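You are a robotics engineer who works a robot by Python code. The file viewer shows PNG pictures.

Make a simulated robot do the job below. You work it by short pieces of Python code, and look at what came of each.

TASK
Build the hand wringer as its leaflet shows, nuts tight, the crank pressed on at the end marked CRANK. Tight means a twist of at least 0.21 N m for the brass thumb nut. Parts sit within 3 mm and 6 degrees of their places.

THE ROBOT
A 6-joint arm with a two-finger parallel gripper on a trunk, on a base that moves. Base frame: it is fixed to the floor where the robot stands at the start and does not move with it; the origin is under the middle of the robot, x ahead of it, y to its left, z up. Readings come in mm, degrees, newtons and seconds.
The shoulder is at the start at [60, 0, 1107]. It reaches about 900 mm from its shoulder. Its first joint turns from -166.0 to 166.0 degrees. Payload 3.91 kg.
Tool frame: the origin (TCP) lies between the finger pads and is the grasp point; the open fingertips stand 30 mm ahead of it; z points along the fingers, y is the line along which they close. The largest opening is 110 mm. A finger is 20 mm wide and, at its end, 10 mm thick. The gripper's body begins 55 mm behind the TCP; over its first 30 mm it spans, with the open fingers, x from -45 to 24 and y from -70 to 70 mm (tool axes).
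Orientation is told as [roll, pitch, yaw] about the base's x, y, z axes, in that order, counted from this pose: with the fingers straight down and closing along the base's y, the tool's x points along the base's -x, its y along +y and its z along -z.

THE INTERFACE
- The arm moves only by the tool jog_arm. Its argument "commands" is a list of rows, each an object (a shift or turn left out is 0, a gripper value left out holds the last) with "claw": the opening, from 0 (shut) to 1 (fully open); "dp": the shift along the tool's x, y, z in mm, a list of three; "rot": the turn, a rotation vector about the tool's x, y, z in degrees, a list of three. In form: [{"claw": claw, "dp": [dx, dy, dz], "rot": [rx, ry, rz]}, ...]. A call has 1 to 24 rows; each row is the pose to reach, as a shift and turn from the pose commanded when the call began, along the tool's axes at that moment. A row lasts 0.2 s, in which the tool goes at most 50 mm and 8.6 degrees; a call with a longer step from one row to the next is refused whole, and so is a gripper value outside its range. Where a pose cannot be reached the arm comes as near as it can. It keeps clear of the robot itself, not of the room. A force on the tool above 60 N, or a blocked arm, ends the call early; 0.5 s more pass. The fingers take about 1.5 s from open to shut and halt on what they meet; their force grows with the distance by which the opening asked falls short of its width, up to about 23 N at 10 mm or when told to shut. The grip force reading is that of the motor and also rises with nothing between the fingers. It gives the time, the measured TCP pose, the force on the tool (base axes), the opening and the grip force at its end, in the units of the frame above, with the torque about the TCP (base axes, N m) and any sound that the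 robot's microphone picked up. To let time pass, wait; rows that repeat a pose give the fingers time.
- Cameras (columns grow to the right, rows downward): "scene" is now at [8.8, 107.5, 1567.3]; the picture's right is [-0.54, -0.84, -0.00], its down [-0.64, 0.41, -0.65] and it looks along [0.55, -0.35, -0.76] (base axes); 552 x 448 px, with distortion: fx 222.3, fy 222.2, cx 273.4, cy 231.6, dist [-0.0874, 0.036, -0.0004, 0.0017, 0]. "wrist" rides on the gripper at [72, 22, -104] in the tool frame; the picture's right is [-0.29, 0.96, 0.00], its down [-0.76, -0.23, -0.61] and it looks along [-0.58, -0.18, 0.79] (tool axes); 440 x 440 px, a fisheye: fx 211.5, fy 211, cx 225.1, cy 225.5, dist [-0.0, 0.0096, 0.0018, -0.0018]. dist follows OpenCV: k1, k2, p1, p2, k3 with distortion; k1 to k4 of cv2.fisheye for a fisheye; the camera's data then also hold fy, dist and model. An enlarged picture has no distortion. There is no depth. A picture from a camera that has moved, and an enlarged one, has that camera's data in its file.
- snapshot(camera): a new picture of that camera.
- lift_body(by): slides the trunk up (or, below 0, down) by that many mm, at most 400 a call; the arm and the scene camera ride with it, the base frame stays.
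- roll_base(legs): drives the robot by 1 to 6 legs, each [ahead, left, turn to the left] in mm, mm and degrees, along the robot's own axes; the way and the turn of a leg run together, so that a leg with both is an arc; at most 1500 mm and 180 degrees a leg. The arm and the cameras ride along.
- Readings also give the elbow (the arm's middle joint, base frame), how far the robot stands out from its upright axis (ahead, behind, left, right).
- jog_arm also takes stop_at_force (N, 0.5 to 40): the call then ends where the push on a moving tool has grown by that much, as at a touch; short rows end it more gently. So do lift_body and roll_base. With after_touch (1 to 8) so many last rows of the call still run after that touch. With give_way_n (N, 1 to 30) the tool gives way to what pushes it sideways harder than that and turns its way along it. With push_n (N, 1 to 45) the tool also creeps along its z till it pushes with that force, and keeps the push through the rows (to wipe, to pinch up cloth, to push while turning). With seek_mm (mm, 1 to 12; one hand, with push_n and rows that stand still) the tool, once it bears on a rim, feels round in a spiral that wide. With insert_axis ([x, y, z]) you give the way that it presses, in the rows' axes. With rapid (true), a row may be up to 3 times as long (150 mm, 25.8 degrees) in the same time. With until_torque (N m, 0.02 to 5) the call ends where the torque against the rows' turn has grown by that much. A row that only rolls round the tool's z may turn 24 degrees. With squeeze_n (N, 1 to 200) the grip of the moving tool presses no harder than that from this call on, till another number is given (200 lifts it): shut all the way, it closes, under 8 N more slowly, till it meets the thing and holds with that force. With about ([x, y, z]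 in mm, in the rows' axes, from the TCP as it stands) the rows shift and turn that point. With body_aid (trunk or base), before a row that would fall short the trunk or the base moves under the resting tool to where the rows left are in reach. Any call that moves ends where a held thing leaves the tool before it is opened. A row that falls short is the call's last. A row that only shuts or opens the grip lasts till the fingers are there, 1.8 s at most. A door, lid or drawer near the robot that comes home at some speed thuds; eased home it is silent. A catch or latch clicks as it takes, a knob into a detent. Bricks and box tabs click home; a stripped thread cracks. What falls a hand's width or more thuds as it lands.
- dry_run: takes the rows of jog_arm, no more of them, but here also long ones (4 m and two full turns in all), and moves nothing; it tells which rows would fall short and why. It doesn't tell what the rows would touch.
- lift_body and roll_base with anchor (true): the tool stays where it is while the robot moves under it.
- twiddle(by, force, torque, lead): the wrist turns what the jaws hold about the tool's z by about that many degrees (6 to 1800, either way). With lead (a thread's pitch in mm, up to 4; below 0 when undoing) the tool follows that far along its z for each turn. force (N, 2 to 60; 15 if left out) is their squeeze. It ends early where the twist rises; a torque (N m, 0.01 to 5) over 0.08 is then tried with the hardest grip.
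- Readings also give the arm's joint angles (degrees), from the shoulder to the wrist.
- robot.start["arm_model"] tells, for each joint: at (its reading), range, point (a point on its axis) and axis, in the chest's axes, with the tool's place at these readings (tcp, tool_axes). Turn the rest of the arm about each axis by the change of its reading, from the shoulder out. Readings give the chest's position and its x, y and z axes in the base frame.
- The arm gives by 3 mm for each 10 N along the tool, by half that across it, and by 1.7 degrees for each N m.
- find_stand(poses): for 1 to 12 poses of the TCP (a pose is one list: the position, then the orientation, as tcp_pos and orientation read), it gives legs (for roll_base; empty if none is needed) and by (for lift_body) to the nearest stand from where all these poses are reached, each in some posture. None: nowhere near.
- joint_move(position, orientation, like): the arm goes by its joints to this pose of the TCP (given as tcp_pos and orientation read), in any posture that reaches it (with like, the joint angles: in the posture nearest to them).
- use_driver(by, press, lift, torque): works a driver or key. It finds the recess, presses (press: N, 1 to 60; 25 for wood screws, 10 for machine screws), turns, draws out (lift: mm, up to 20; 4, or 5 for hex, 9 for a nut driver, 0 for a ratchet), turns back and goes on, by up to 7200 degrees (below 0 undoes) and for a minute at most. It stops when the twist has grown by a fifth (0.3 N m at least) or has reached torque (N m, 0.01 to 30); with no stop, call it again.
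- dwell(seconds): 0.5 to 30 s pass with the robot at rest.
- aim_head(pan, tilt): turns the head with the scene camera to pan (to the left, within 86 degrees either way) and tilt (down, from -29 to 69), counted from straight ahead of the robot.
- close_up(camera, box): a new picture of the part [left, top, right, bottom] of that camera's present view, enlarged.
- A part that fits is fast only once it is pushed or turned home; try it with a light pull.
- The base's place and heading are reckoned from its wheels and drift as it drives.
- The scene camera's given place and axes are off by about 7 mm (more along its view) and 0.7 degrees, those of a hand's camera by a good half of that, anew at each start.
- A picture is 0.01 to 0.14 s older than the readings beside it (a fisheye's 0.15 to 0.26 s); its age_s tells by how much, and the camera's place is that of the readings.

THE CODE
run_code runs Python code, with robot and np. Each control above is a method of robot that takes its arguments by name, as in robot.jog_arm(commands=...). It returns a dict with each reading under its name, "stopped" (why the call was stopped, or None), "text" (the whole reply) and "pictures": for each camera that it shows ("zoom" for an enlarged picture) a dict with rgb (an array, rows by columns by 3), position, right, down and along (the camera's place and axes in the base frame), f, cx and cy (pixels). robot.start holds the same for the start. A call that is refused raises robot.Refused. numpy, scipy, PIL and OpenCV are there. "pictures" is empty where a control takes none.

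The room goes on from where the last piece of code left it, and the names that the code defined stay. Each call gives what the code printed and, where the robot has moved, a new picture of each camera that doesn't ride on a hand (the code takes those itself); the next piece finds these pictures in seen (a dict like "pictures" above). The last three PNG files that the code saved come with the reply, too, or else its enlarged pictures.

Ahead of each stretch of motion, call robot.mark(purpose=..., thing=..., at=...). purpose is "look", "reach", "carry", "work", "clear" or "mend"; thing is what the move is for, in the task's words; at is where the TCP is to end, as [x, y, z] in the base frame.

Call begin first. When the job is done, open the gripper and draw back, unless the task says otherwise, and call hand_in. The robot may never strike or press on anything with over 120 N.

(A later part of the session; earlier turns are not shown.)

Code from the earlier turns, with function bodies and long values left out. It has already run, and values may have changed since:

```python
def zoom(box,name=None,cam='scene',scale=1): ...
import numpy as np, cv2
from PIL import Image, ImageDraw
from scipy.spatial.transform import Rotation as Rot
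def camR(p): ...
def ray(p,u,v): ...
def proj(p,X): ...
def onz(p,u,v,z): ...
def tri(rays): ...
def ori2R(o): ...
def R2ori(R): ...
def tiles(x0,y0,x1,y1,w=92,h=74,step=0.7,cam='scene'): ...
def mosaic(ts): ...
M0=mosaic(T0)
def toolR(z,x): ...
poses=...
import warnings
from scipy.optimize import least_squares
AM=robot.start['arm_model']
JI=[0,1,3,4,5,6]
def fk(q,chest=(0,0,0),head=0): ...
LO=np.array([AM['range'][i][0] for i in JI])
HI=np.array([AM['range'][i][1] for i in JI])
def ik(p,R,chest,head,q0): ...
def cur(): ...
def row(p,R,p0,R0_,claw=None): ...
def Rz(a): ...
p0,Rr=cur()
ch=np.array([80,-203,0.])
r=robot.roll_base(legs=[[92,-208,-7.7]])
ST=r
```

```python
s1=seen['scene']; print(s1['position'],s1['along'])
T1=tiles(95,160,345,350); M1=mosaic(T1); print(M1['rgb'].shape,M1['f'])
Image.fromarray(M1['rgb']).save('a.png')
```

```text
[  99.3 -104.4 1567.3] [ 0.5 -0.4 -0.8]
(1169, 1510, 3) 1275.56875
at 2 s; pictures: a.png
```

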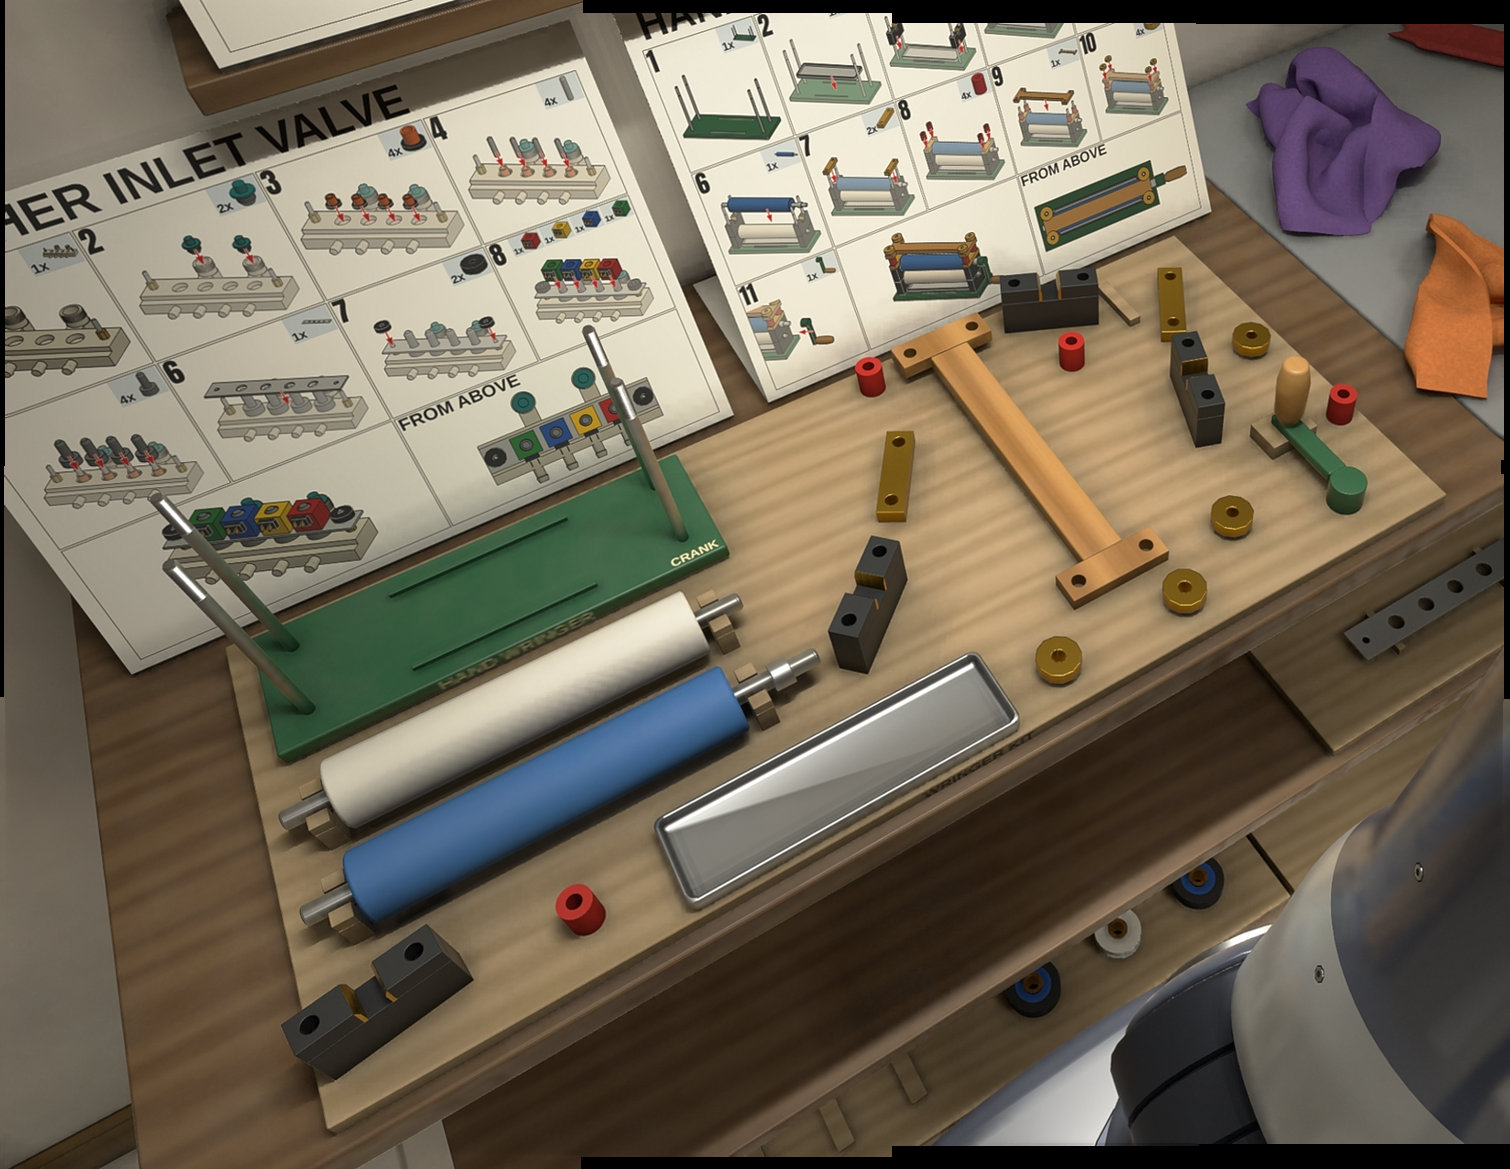

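```python
def crops(p,pts,name,half=24,sc=5,cols=6,marks=None):
    ims=[]
    for k,(u,v) in pts.items():
        M=np.array([[sc,0,sc*(half-u)],[0,sc,sc*(half-v)]],float)
        c=cv2.warpAffine(p['rgb'],M,(int(2*half*sc),int(2*half*sc)),flags=cv2.INTER_CUBIC)
        im=Image.fromarray(c); d=ImageDraw.Draw(im); m=half*sc
        d.line([m-9,m,m-3,m],fill=(0,255,255)); d.line([m+3,m,m+9,m],fill=(0,255,255)); d.line([m,m-9,m,m-3],fill=(0,255,255)); d.line([m,m+3,m,m+9],fill=(0,255,255))
        d.text((2,2),f'{k} {u:.1f},{v:.1f}',fill=(255,0,255)); ims.append(im)
    s=ims[0].width; rows=(len(ims)+cols-1)//cols; out=Image.new('RGB',(min(cols,len(ims))*s,rows*s))
    for i,im in enumerate(ims): out.paste(im,((i%cols)*s,(i//cols)*s))
    out.save(name)
def hole(p,u,v,r=8,n=48):
    # edge of a dark hole by radial gradient, ellipse fit
    g=cv2.GaussianBlur(p['rgb'].astype(np.float32).sum(2),(0,0),0.7)
    for it in range(3):
        a=np.linspace(0,2*np.pi,n,endpoint=False); rr=np.arange(0.45*r,1.55*r,0.1)
        X=(u+np.outer(np.cos(a),rr)).astype(np.float32); Y=(v+np.outer(np.sin(a),rr)).astype(np.float32)
        from scipy.ndimage import map_coordinates
        S=map_coordinates(g,[Y,X],order=3,prefilter=False); G=np.gradient(S,axis=1); i=G.argmax(1)
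        pts=np.stack([u+np.cos(a)*rr[i],v+np.sin(a)*rr[i]],1).astype(np.float32)
        keep=np.ones(n,bool)
        for j in range(4):
            (cu,cv_),(A,B),ang=cv2.fitEllipse(pts[keep]); t=np.radians(ang); q=(pts-[cu,cv_])@np.array([[np.cos(t),-np.sin(t)],[np.sin(t),np.cos(t)]])
            e=np.abs(np.hypot(q[:,0]/(A/2),q[:,1]/(B/2))-1); keep=e<=max(np.percentile(e,70),0.03)
        u,v=cu,cv_
    return np.array([u,v]),max(A,B)
H0={'b1a':(380,909),'b1b':(460,868),'b2a':(811,667),'b2b':(835,618),'b3a':(952,421),'b3b':(1015,420),'b4a':(1129,522),'b4b':(1111,480),'r1':(581,855),'r2':(818,481),'r3':(1000,475),'r4':(1252,537),'c1a':(838,587),'c1b':(843,545),'c2a':(1091,469),'c2b':(1090,432),'barA':(1004,665),'barB':(1066,643),'barC':(855,474),'barD':(910,457),'nA':(1164,484),'nB':(1145,623),'nC':(1101,678),'nD':(987,719)}
H1={'b1a':(309,1024),'b1b':(413,951),'b2a':(849,620),'b2b':(879,551),'b3a':(1014,283),'b3b':(1082,276),'b4a':(1207,394),'b4b':(1188,342),'r1':(574,901),'r2':(869,366),'r3':(1071,341),'r4':(1344,393),'c1a':(891,499),'c1b':(898,441),'c2a':(1173,321),'c2b':(1170,275),'barA':(1078,580),'barB':(1146,545),'barC':(910,352),'barD':(972,326),'nA':(1251,334),'nB':(1232,511),'nC':(1184,587),'nD':(1058,656)}
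OBS={'M0':{},'M1':{}}; PIC={'M0':M0,'M1':M1}
X0={}
for k in H0:
    a,da=hole(M0,*H0[k],r=6); b,db=hole(M1,*H1[k],r=7); OBS['M0'][k]=a; OBS['M1'][k]=b
    X,e=tri([ray(M0,*a),ray(M1,*b)]); X0[k]=X
    print(k,X,round(e[0],1),'dia',round(db/M1['f']*((X-M1['position'])@M1['along']),1))
crops(M0,OBS['M0'],'a.png',half=16,sc=6,cols=8); crops(M1,OBS['M1'],'b.png',half=16,sc=6,cols=8)
for a,b in [('b1a','b1b'),('b2a','b2b'),('b3a','b3b'),('b4a','b4b'),('c1a','c1b'),('c2a','c2b'),('barA','barB'),('barA','barC'),('barB','barD')]: print(a,b,np.linalg.norm(X0[a]-X0[b]).round(1))
```

```text
b1a [492.1  64.  905.1] 0.5 dia 11.1
b1b [492.9  11.1 906.3] 0.5 dia 11.0
b2a [ 514.  -267.   909.9] 0.7 dia 9.3
b2b [ 544.3 -310.   910. ] 0.7 dia 9.2
b3a [ 685.8 -530.1  912.7] 1.0 dia 12.3
b3b [ 664.2 -581.   905.9] 1.8 dia 13.9
b4a [ 502.2 -556.3  917.6] 0.7 dia 8.9
b4b [ 549.9 -584.7  917.6] 0.7 dia 14.3
r1 [473.8 -61.3 888.2] 0.5 dia 9.9
r2 [ 706.4 -406.9  887.2] 0.0 dia 11.5
r3 [ 622.2 -533.   894.3] 1.0 dia 8.5
r4 [ 449.8 -641.   902. ] 0.5 dia 8.6
c1a [ 596.3 -350.7  878. ] 0.8 dia 9.1
c1b [ 635.9 -384.4  878.4] 0.9 dia 9.1
c2a [ 593.  -609.7  884.2] 1.4 dia 13.9
c2b [ 641.8 -653.8  877.2] 0.5 dia 18.7
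barA [ 459.4 -403.1  883.1] 0.6 dia 9.5
barB [ 451.4 -454.4  884.9] 0.6 dia 9.5
barC [ 695.5 -437.4  887.8] 1.0 dia 9.4
barD [ 687.  -488.7  889.5] 1.0 dia 9.4
nA [ 533.  -631.1  904.4] 1.6 dia 7.7
nB [ 431.8 -514.6  888.6] 0.5 dia 8.3
nC [ 409.7 -450.2  886.7] 0.6 dia 8.6
nD [ 424.1 -357.1  884.2] 0.6 dia 8.7
b1a b1b 52.9
b2a b2b 52.5
b3a b3b 55.7
b4a b4b 55.5
c1a c1b 52.0
c2a c2b 66.1
barA barB 52.0
barA barC 238.6
barB barD 238.2
at 2 s; pictures: a.png, b.png
```

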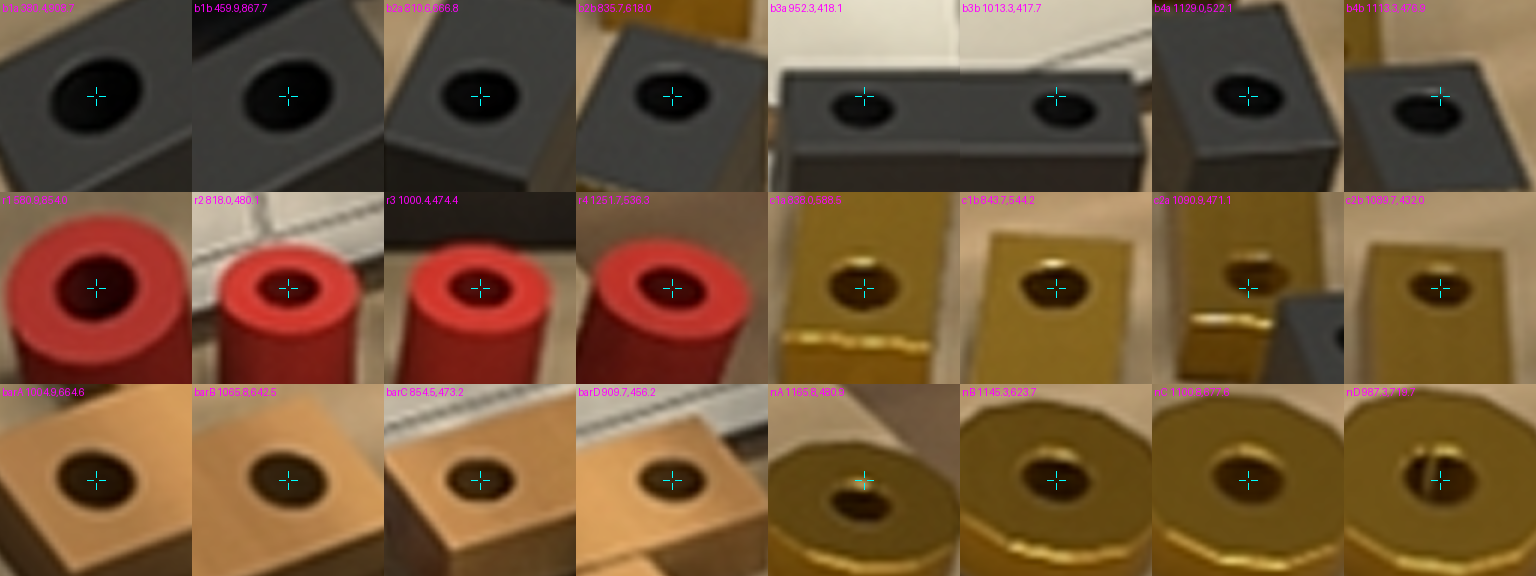

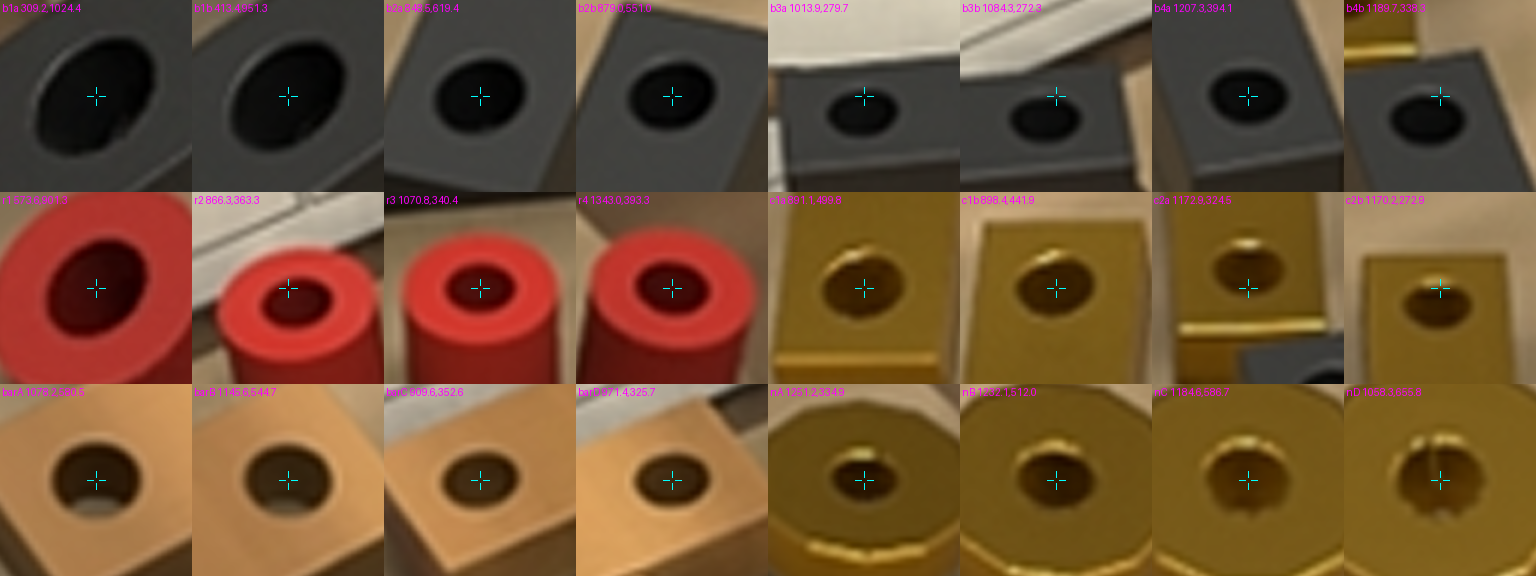

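```python
Q={'ledge_lo':((340,181),(203,113)),'ledge_hi':((335,156),(194,86)),'leafTR':((617,143),(583,58)),'leafBR':((694,516),(733,414)),'leafBL':((202,664),(134,673)),'wrBL':((725,506),(769,401)),'wrBR':((1126,386),(1211,212)),'wrTL':((649,135),(624,40)),
'tipLB':((277,492),(154,497)),'tipLF':((294,537),(169,565)),'tipRB':((615,398),(587,330)),'tipRF':((642,438),(617,382)),'footLF':((351,696),(307,708)),'footRF':((657,599),(682,536)),
'baseFL':((331,722),(279,746)),'baseFR':((695,612),(728,547)),'baseBR':((660,537),(677,456)),
'tray1':((641,809),(653,821)),'tray2':((915,709),(976,650)),'tray3':((954,766),(1022,718)),'tray4':((675,876),(691,908)),
'boardFL':((383,998),(329,1128)),'boardFR':((1340,630),(1445,494)),'boardBR':((1094,403),(1175,236)),'boardBL':((278,652),(226,648)),
'wL':((343,771),(283,820)),'wR':((712,649),(740,600)),'bL':((365,839),(304,915)),'bR':((780,695),(817,655)),'hub':((1254,608),(1348,483)),'handle':((1217,496),(1296,364))}
for k,(a,b) in Q.items():
    X,e=tri([ray(M0,*a),ray(M1,*b)]); X0[k]=X; print(k,X,round(e[0],1))
crops(M0,{k:v[0] for k,v in Q.items()},'a.png',half=16,sc=6,cols=8); crops(M1,{k:v[1] for k,v in Q.items()},'b.png',half=16,sc=6,cols=8)
```

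```text
ledge_lo [ 870.5 -119.  1150.6] 0.9
ledge_hi [ 879.5 -122.4 1162.4] 1.5
leafTR [ 818.5 -308.2 1140.3] 10.7
leafBR [ 757.6 -315.9  853.7] 0.4
leafBL [816.4  90.  849. ] 0.9
wrBL [ 747.1 -341.2  859.7] 1.2
wrBR [ 682.9 -739.1  869. ] 1.1
wrTL [ 828.4 -339.1 1134.9] 10.3
tipLB [ 751.6    4.  1022.7] 0.2
tipLF [ 696.7   10.6 1025.7] 0.7
tipRB [ 714.3 -231.9 1028.1] 1.0
tipRF [ 665.1 -225.9 1026.5] 1.1
footLF [696.2   9.8 875.4] 1.1
footRF [ 662.5 -226.6  877.5] 1.0
baseFL [681.2  31.1 874.8] 0.7
baseFR [ 638.6 -246.4  872.4] 1.2
baseBR [ 706.2 -254.2  897.7] 1.1
tray1 [ 493.9 -115.8  875.5] 0.1
tray2 [ 461.2 -321.7  882.2] 0.5
tray3 [ 408.9 -316.3  875.6] 0.4
tray4 [ 436.1 -107.8  873.8] 0.2
boardFL [461.8  84.6 861.6] 0.7
boardFR [ 353.2 -642.6  878.7] 0.8
boardBR [ 675.2 -690.5  873.8] 0.5
boardBL [789.3  37.4 856.8] 0.5
wL [621.6  41.8 888.5] 0.5
wR [ 583.1 -227.7  890.2] 0.7
bL [558.9  50.9 889.8] 0.5
bR [ 514.8 -242.1  894.6] 0.7
hub [ 393.5 -584.4  899.4] 0.5
handle [ 461.  -594.9  954.1] 0.7
at 2 s; pictures: a.png, b.png
```

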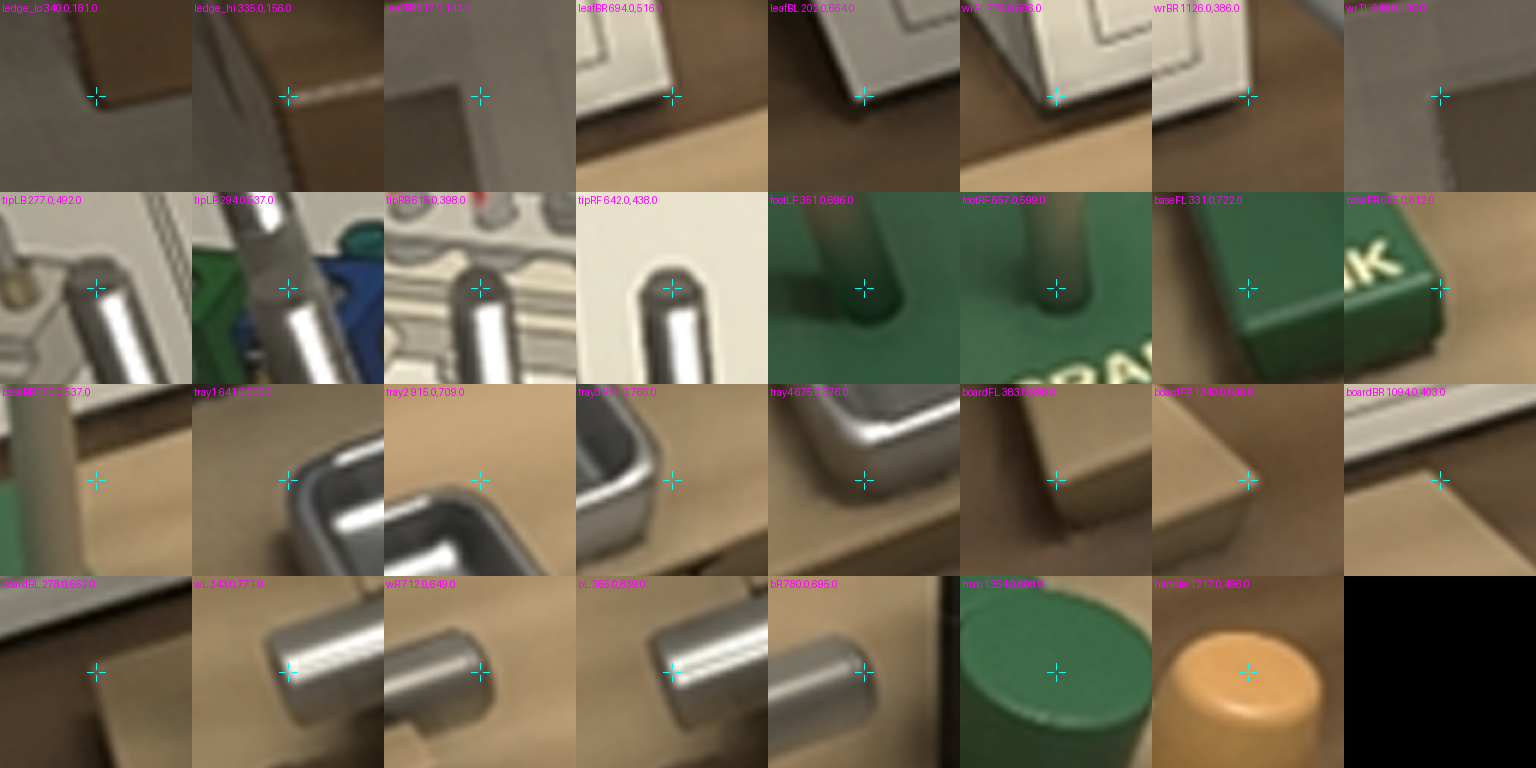

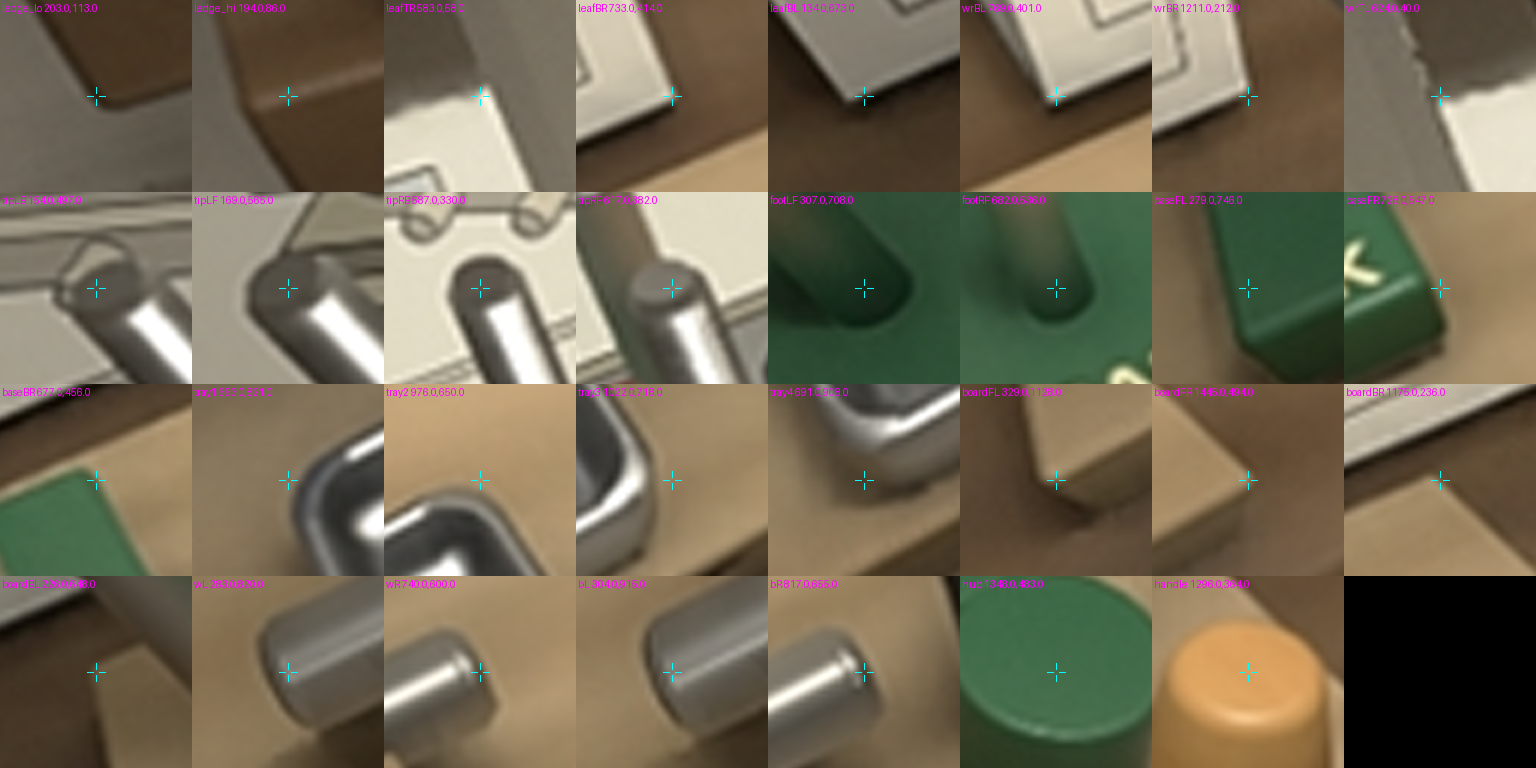

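```python
from scipy.spatial.transform import Slerp
def down(yaw): return ori2R([0,0,yaw])
def plan(way,claw=None,vmax=42,wmax=7.5,rad=40,ease=True,start=None,claw_span=(0.1,0.9)):
    """way: list of (pos,R); returns absolute poses, one per row, on a path with rounded corners"""
    p0,R0_=start or cur()
    Ps=[p0]+[np.array(w[0],float) for w in way]; Rs=[R0_]+[w[1] for w in way]
    dense=[];
    n=len(Ps)-1
    L=[np.linalg.norm(Ps[i+1]-Ps[i]) for i in range(n)]
    sl=Slerp(np.arange(n+1),Rot.from_matrix(np.array(Rs)))
    lin=lambda t:(lambda i:Ps[i]+(Ps[i+1]-Ps[i])*(t-i))(min(int(t),n-1))
    ts=np.linspace(0,n,200*n+1); D=np.array([lin(t) for t in ts])
    rads=rad if hasattr(rad,'__len__') else [rad]*(n-1)
    for i in range(1,n):
        if rads[i-1]<=0 or min(L[i-1],L[i])<1e-3: continue
        a=min(rads[i-1]/L[i-1],.5); b=min(rads[i-1]/L[i],.5); A=lin(i-a); B=lin(i+b)
        m=(ts>=i-a)&(ts<=i+b); s=np.where(ts[m]<i,(ts[m]-i+a)/a/2,.5+(ts[m]-i)/b/2)[:,None]
        D[m]=(1-s)**2*A+2*s*(1-s)*Ps[i]+s**2*B
    RR=sl(ts); ang=np.degrees((RR[1:]*RR[:-1].inv()).magnitude())
    vm=np.array(vmax if hasattr(vmax,'__len__') else [vmax]*n,float)[np.minimum(ts[:-1].astype(int),n-1)]
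    cost=np.r_[0,np.cumsum(np.maximum(np.linalg.norm(np.diff(D,axis=0),axis=1)/vm,ang/wmax)+1e-9)]
    C=cost[-1]
    for N in range(1,200):
        w=np.ones(N)
        if ease and N>=3: w[0]=.55; w[-1]=.35; w[-2]=min(w[-2],.75)
        if w.sum()>=C: break
    u=np.cumsum(w)/w.sum()*C; tt=np.interp(u,cost,ts)
    out=[]; c0=ST['opening']/110
    for j,t in enumerate(tt):
        c=None
        if claw is not None: c=claw if (j+1)/N>=claw_span[0] else None
        out.append((np.array([np.interp(t,ts,D[:,k]) for k in range(3)]),sl(min(t,n)).as_matrix(),c))
    return out
def show(r):
    print('t',r['time_s'],'tcp',r['tcp_pos'],'ori',r['orientation'],'F',r['force'],'T',r['wrist_torque'],'open',r['opening'],'grip',r['grasp_force'],'| stop:',r['stopped'],'| q',r['joint angles'],'trunk',r['trunk travel left (down, up)'])
    known=('time_s','tcp_pos','orientation','force:','wrist_torque','opening','grasp_force','joint angles','elbow','trunk travel','robot x','stands out','chest','head pan')
    for l in r['text'].split('\n'):
        if not l.startswith(known): print('   >',l)
def run(pl,dry=False,quiet=False,**kw):
    global ST
    pb,Rb=cur()
    if dry:
        idx=np.unique(np.linspace(0,len(pl)-1,min(24,len(pl))).round().astype(int))
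        return robot.dry_run(commands=[row(pl[i][0],pl[i][1],pb,Rb) for i in idx])['text']
    for i in range(0,len(pl),24):
        part=pl[i:i+24]
        r=robot.jog_arm(commands=[row(p,R,pb,Rb,c) for p,R,c in part],**kw); ST=r
        pb,Rb=part[-1][0],part[-1][1]
        if r['stopped']: break
    if not quiet: show(r)
    return r
def mark(purpose,thing,at): robot.mark(purpose=purpose,thing=thing,at=[float(a) for a in at])
def go(way,claw=None,kw={},**k):
    pl=plan(way,claw,**k); d=run(pl,dry=True)
    if 'every row' not in d: print('DRY:',d); raise RuntimeError(d)
    return run(pl,**kw)
def wview(name,boxes=None,save=None):
    p=robot.snapshot(camera='wrist')['pictures']['wrist']; p['tcp']=cur(); PIC[name+'f']=p; OBS.setdefault(name+'f',{})
    if save: Image.fromarray(p['rgb']).resize((880,880),Image.LANCZOS).save(save)
    return p
mark('reach','drip tray',[450,-215,910])
r=go([([230,-610,1150],down(10)),([430,-490,1110],down(25))],rad=120)
w=wview('W1',save='a.png')
z=zoom([130,110,330,290],'b.png',cam='wrist',scale=2)
print({k:(v if k!='rgb' else v.shape) for k,v in z.items()}, w['along'])
```

```text
t 5.1 tcp [430.7, -489.6, 1109.1] ori [-0.2, 0.2, 25.1] F [-0.6, 0.3, -0.3] T [0.03, -0.01, 0.0] open 110.2 grip 0.0 | stop: None | q [35.0, 20.1, 0.0, 90.4, -0.3, 69.5, -67.6] trunk [-547.0, 43.0]
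   > joints allow a turn about the tool's z of: [240.0, -100.0]
{'position': array([ 356.2, -501.1, 1212.6]), 'right': array([-0.1,  1. , -0. ]), 'down': array([0.8, 0.1, 0.6]), 'along': array([ 0.6,  0.1, -0.8]), 'f': 382.5, 'cx': 207.0, 'cy': 282.2, 'age_s': 0.191, 'rgb': (440, 440, 3)} [ 0.6  0.1 -0.8]
at 5 s; pictures: scene, a.png, b.png
```

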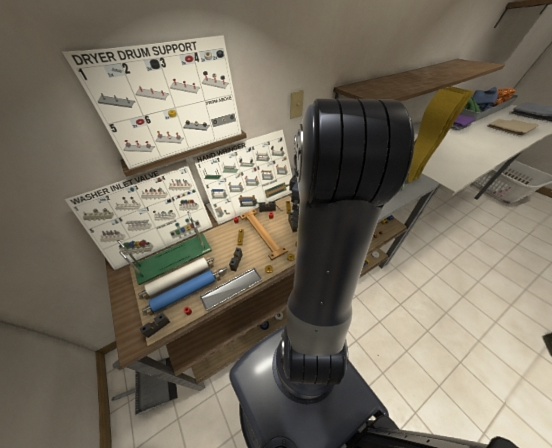

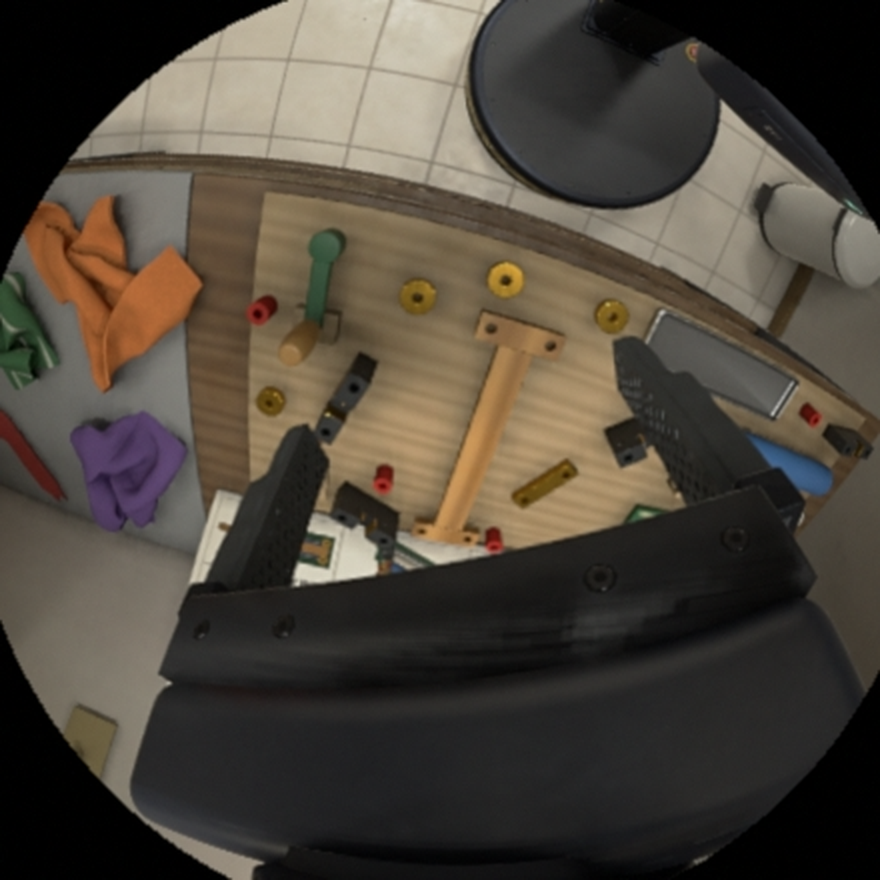

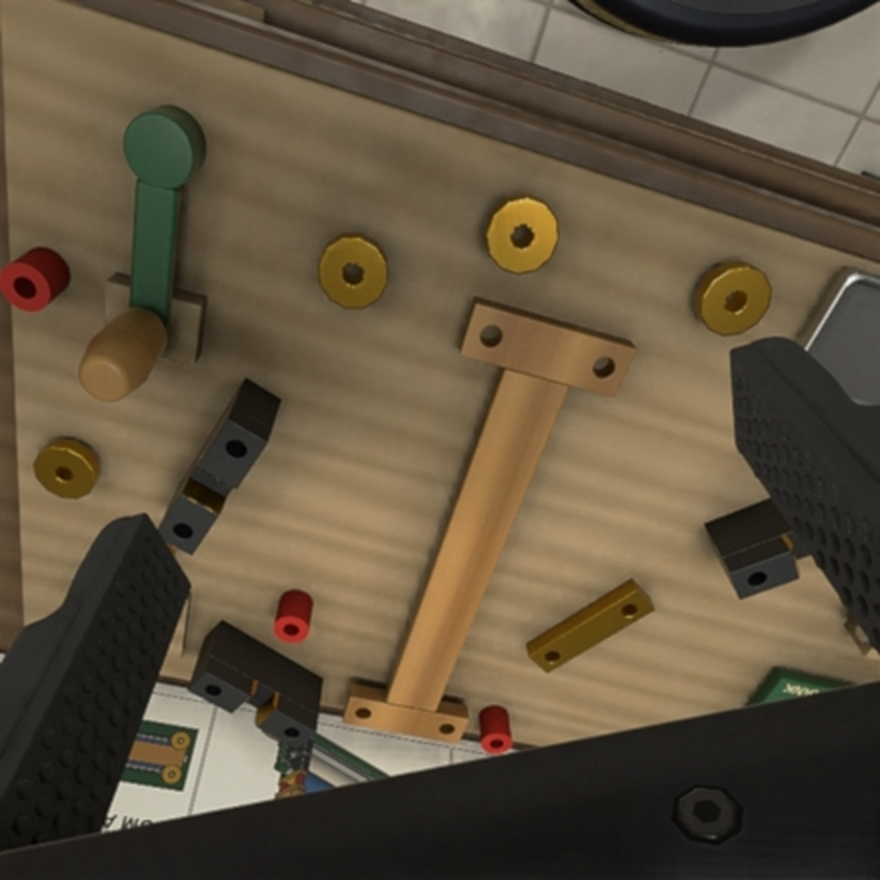

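```python
from scipy.ndimage import map_coordinates
def wmos(name,box=(95,85,375,300),w=84,step=0.8):
    ts=tiles(*box,w=w,h=w,step=step,cam='wrist')
    fm=np.percentile([t['f'] for t in ts],60)
    for t in ts: t['f0']=t['f']
    m=mosaic(ts); m['tcp']=cur(); PIC[name]=m; OBS.setdefault(name,{}); return m
def gray(p):
    if 'g' not in p: p['g']=cv2.GaussianBlur(p['rgb'].astype(np.float32),(0,0),0.6)
    return p['g']
def basis(n):
    n=np.array(n,float); n/=np.linalg.norm(n); a=np.cross(n,[1,0,0] if abs(n[0])<.9 else [0,1,0]); a/=np.linalg.norm(a); return a,np.cross(n,a)
def circ(p,C,r,uv=None,n=(0,0,1),sign=1,win=0.5,N=60,mask=None,wide=0):
    """fit a circle's image (dark inside for sign=1; 0: any edge); returns pixel of centre, fitted radius, rms"""
    g=gray(p); a,b=basis(n); th=np.linspace(0,2*np.pi,N,endpoint=False)
    c0=proj(p,C); E=proj(p,C+r*(np.outer(np.cos(th),a)+np.outer(np.sin(th),b)))-c0
    T=np.roll(E,-1,0)-np.roll(E,1,0); Nn=np.stack([T[:,1],-T[:,0]],1); Nn/=np.linalg.norm(Nn,axis=1)[:,None]; Nn*=np.sign((Nn*E).sum(1))[:,None]
    if mask is not None: m=mask(E); E=E[m]; Nn=Nn[m]
    c=np.array(uv if uv is not None else c0,float); s=1.; rm=np.abs((E*Nn).sum(1)).min()
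    gs=g.sum(2)
    if wide:
        d=np.arange(-wide,wide+.1,1.); U,V=np.meshgrid(d,d); o=np.stack([U.ravel(),V.ravel()],1)+c
        I=o[:,None]+E*0.7; O=o[:,None]+E*1.3
        a_=map_coordinates(gs,[O[...,1],O[...,0]],order=1); b_=map_coordinates(gs,[I[...,1],I[...,0]],order=1)
        sc=np.percentile((a_-b_)/(a_+b_+30),25,axis=1); c=o[sc.argmax()]
    for it in range(4):
        W=max(1.5,rm*win*(1 if it<2 else .6)); rr=np.arange(-W,W+.01,.1); P=c+s*E
        Y=P[:,1,None]+Nn[:,1,None]*rr; X=P[:,0,None]+Nn[:,0,None]*rr
        if sign: G=sign*(map_coordinates(gs,[Y+Nn[:,1,None]*.5,X+Nn[:,0,None]*.5],order=1)-map_coordinates(gs,[Y-Nn[:,1,None]*.5,X-Nn[:,0,None]*.5],order=1))
        else: G=np.sqrt(sum((map_coordinates(g[...,k],[Y+Nn[:,1,None]*.5,X+Nn[:,0,None]*.5],order=1)-map_coordinates(g[...,k],[Y-Nn[:,1,None]*.5,X-Nn[:,0,None]*.5],order=1))**2 for k in range(3)))
        from scipy.ndimage import gaussian_filter1d
        G=gaussian_filter1d(G,4,axis=1); d=rr[G.argmax(1)]
        A=np.c_[Nn,(E*Nn).sum(1)]
        x=least_squares(lambda x:A@x-d,np.zeros(3),loss='cauchy',f_scale=.3).x
        c=c+x[:2]; s+=x[2]
    return c,r*s,float(np.median(np.abs(A@x-d)))
W1=wmos('W1'); print(W1['rgb'].shape,W1['f'])
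RAD={k:4.6 for k in H0}; RAD.update({k:4.3 for k in ('r1','r2','r3','r4')}); RAD.update({k:4.1 for k in ('nA','nB','nC','nD')})
Xe={k:X0[k].copy() for k in H0}
for nm,H in (('M0',H0),('M1',H1)):
    for k in H:
        c,r_,e=circ(PIC[nm],Xe[k],RAD[k],uv=H[k],wide=3); OBS[nm][k]=c
        if nm=='M1':
            Xe[k],ee=tri([ray(M0,*OBS['M0'][k]),ray(M1,*c)]); print(k,Xe[k],round(r_,2),round(e,2),round(ee[0],1))
zz={'b4a':(236,448),'b4b':(182,531),'b3a':(292,732),'b3b':(212,690),'b2b':(758,578),'r2':(495,743),'r3':(292,628),'r4':(24,287),'c1a':(630,610),'c1b':(552,657),'barA':(604,368),'barB':(491,335),'barC':(446,729),'barD':(363,713),'nA':(64,473),'nB':(353,272),'nC':(522,236),'nD':(735,300)}
for k,(u,v) in zz.items():
    o,d=ray(z,u/2-.25,v/2-.25); uv=proj(W1,o+d*300)
    c,r_,e=circ(W1,Xe[k],RAD[k],uv=uv,wide=5); OBS['W1'][k]=c; print(k,c-uv,round(r_,2),round(e,2))
crops(W1,OBS['W1'],'a.png',half=24,sc=4,cols=8); crops(M1,OBS['M1'],'b.png',half=16,sc=6,cols=8)
Image.fromarray(W1['rgb']).save('c.png')
```

```text
(1255, 1621, 3) 846.8083333333333
b1a [492.   64.  905.3] 4.52 0.13 0.5
b1b [492.9  11.1 906.3] 4.53 0.1 0.5
b2a [ 514. -267.  910.] 4.46 0.11 0.7
b2b [ 544.3 -310.   910.1] 4.44 0.14 0.7
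b3a [ 683.7 -528.2  912.5] 4.35 0.1 1.1
b3b [ 653.6 -571.   914.4] 4.42 0.1 1.0
b4a [ 502.1 -556.3  917.7] 4.37 0.1 0.7
b4b [ 548.2 -581.   917.2] 4.36 0.1 0.8
r1 [473.9 -61.4 888.2] 4.35 0.0 0.5
r2 [ 703.  -405.3  889.2] 4.29 0.05 1.0
r3 [ 622.2 -533.   894.3] 4.28 0.0 1.0
r4 [ 449.8 -641.   902. ] 4.25 0.01 0.5
c1a [ 596.4 -350.8  878. ] 4.44 0.14 0.8
c1b [ 636.3 -384.6  878.1] 4.42 0.1 1.0
c2a [ 593.7 -611.1  885.4] 4.31 0.1 0.9
c2b [ 633.4 -644.4  885.5] 4.33 0.1 1.0
barA [ 459.5 -403.1  883.1] 4.79 0.06 0.6
barB [ 451.4 -454.5  884.9] 4.79 0.01 0.6
barC [ 695.5 -437.4  887.8] 4.76 0.1 1.0
barD [ 687.1 -488.8  889.4] 4.74 0.09 1.0
nA [ 541.6 -642.8  890.1] 3.73 0.11 0.8
nB [ 431.8 -514.5  888.7] 4.01 0.1 0.5
nC [ 409.4 -449.9  887.1] 4.23 0.11 0.6
nD [ 424.  -357.   884.4] 4.31 0.12 0.6
b4a [0.4 1. ] 4.3 0.15
b4b [1.3 0.1] 4.26 0.23
b3a [-0.3  0.2] 4.27 0.15
b3b [1.1 0.1] 4.27 0.15
b2b [-1.1  0.6] 4.33 0.19
r2 [1.5 0.6] 4.23 0.06
r3 [-1.1  1.8] 4.18 0.13
r4 [0.9 0.6] 4.06 0.19
c1a [-1.1  0. ] 4.41 0.19
c1b [-0.  -0.9] 4.39 0.17
barA [-0.4 -0.9] 4.75 0.12
barB [0.1 1.1] 4.72 0.12
barC [ 0.7 -0.4] 4.7 0.08
barD [0.2 0. ] 4.7 0.05
nA [0.3 0.9] 3.88 0.17
nB [-0.1  1.6] 4.39 0.2
nC [0.1 0.3] 4.4 0.26
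nD [0.7 1.4] 4.41 0.22
at 5 s; pictures: a.png, b.png, c.png
```

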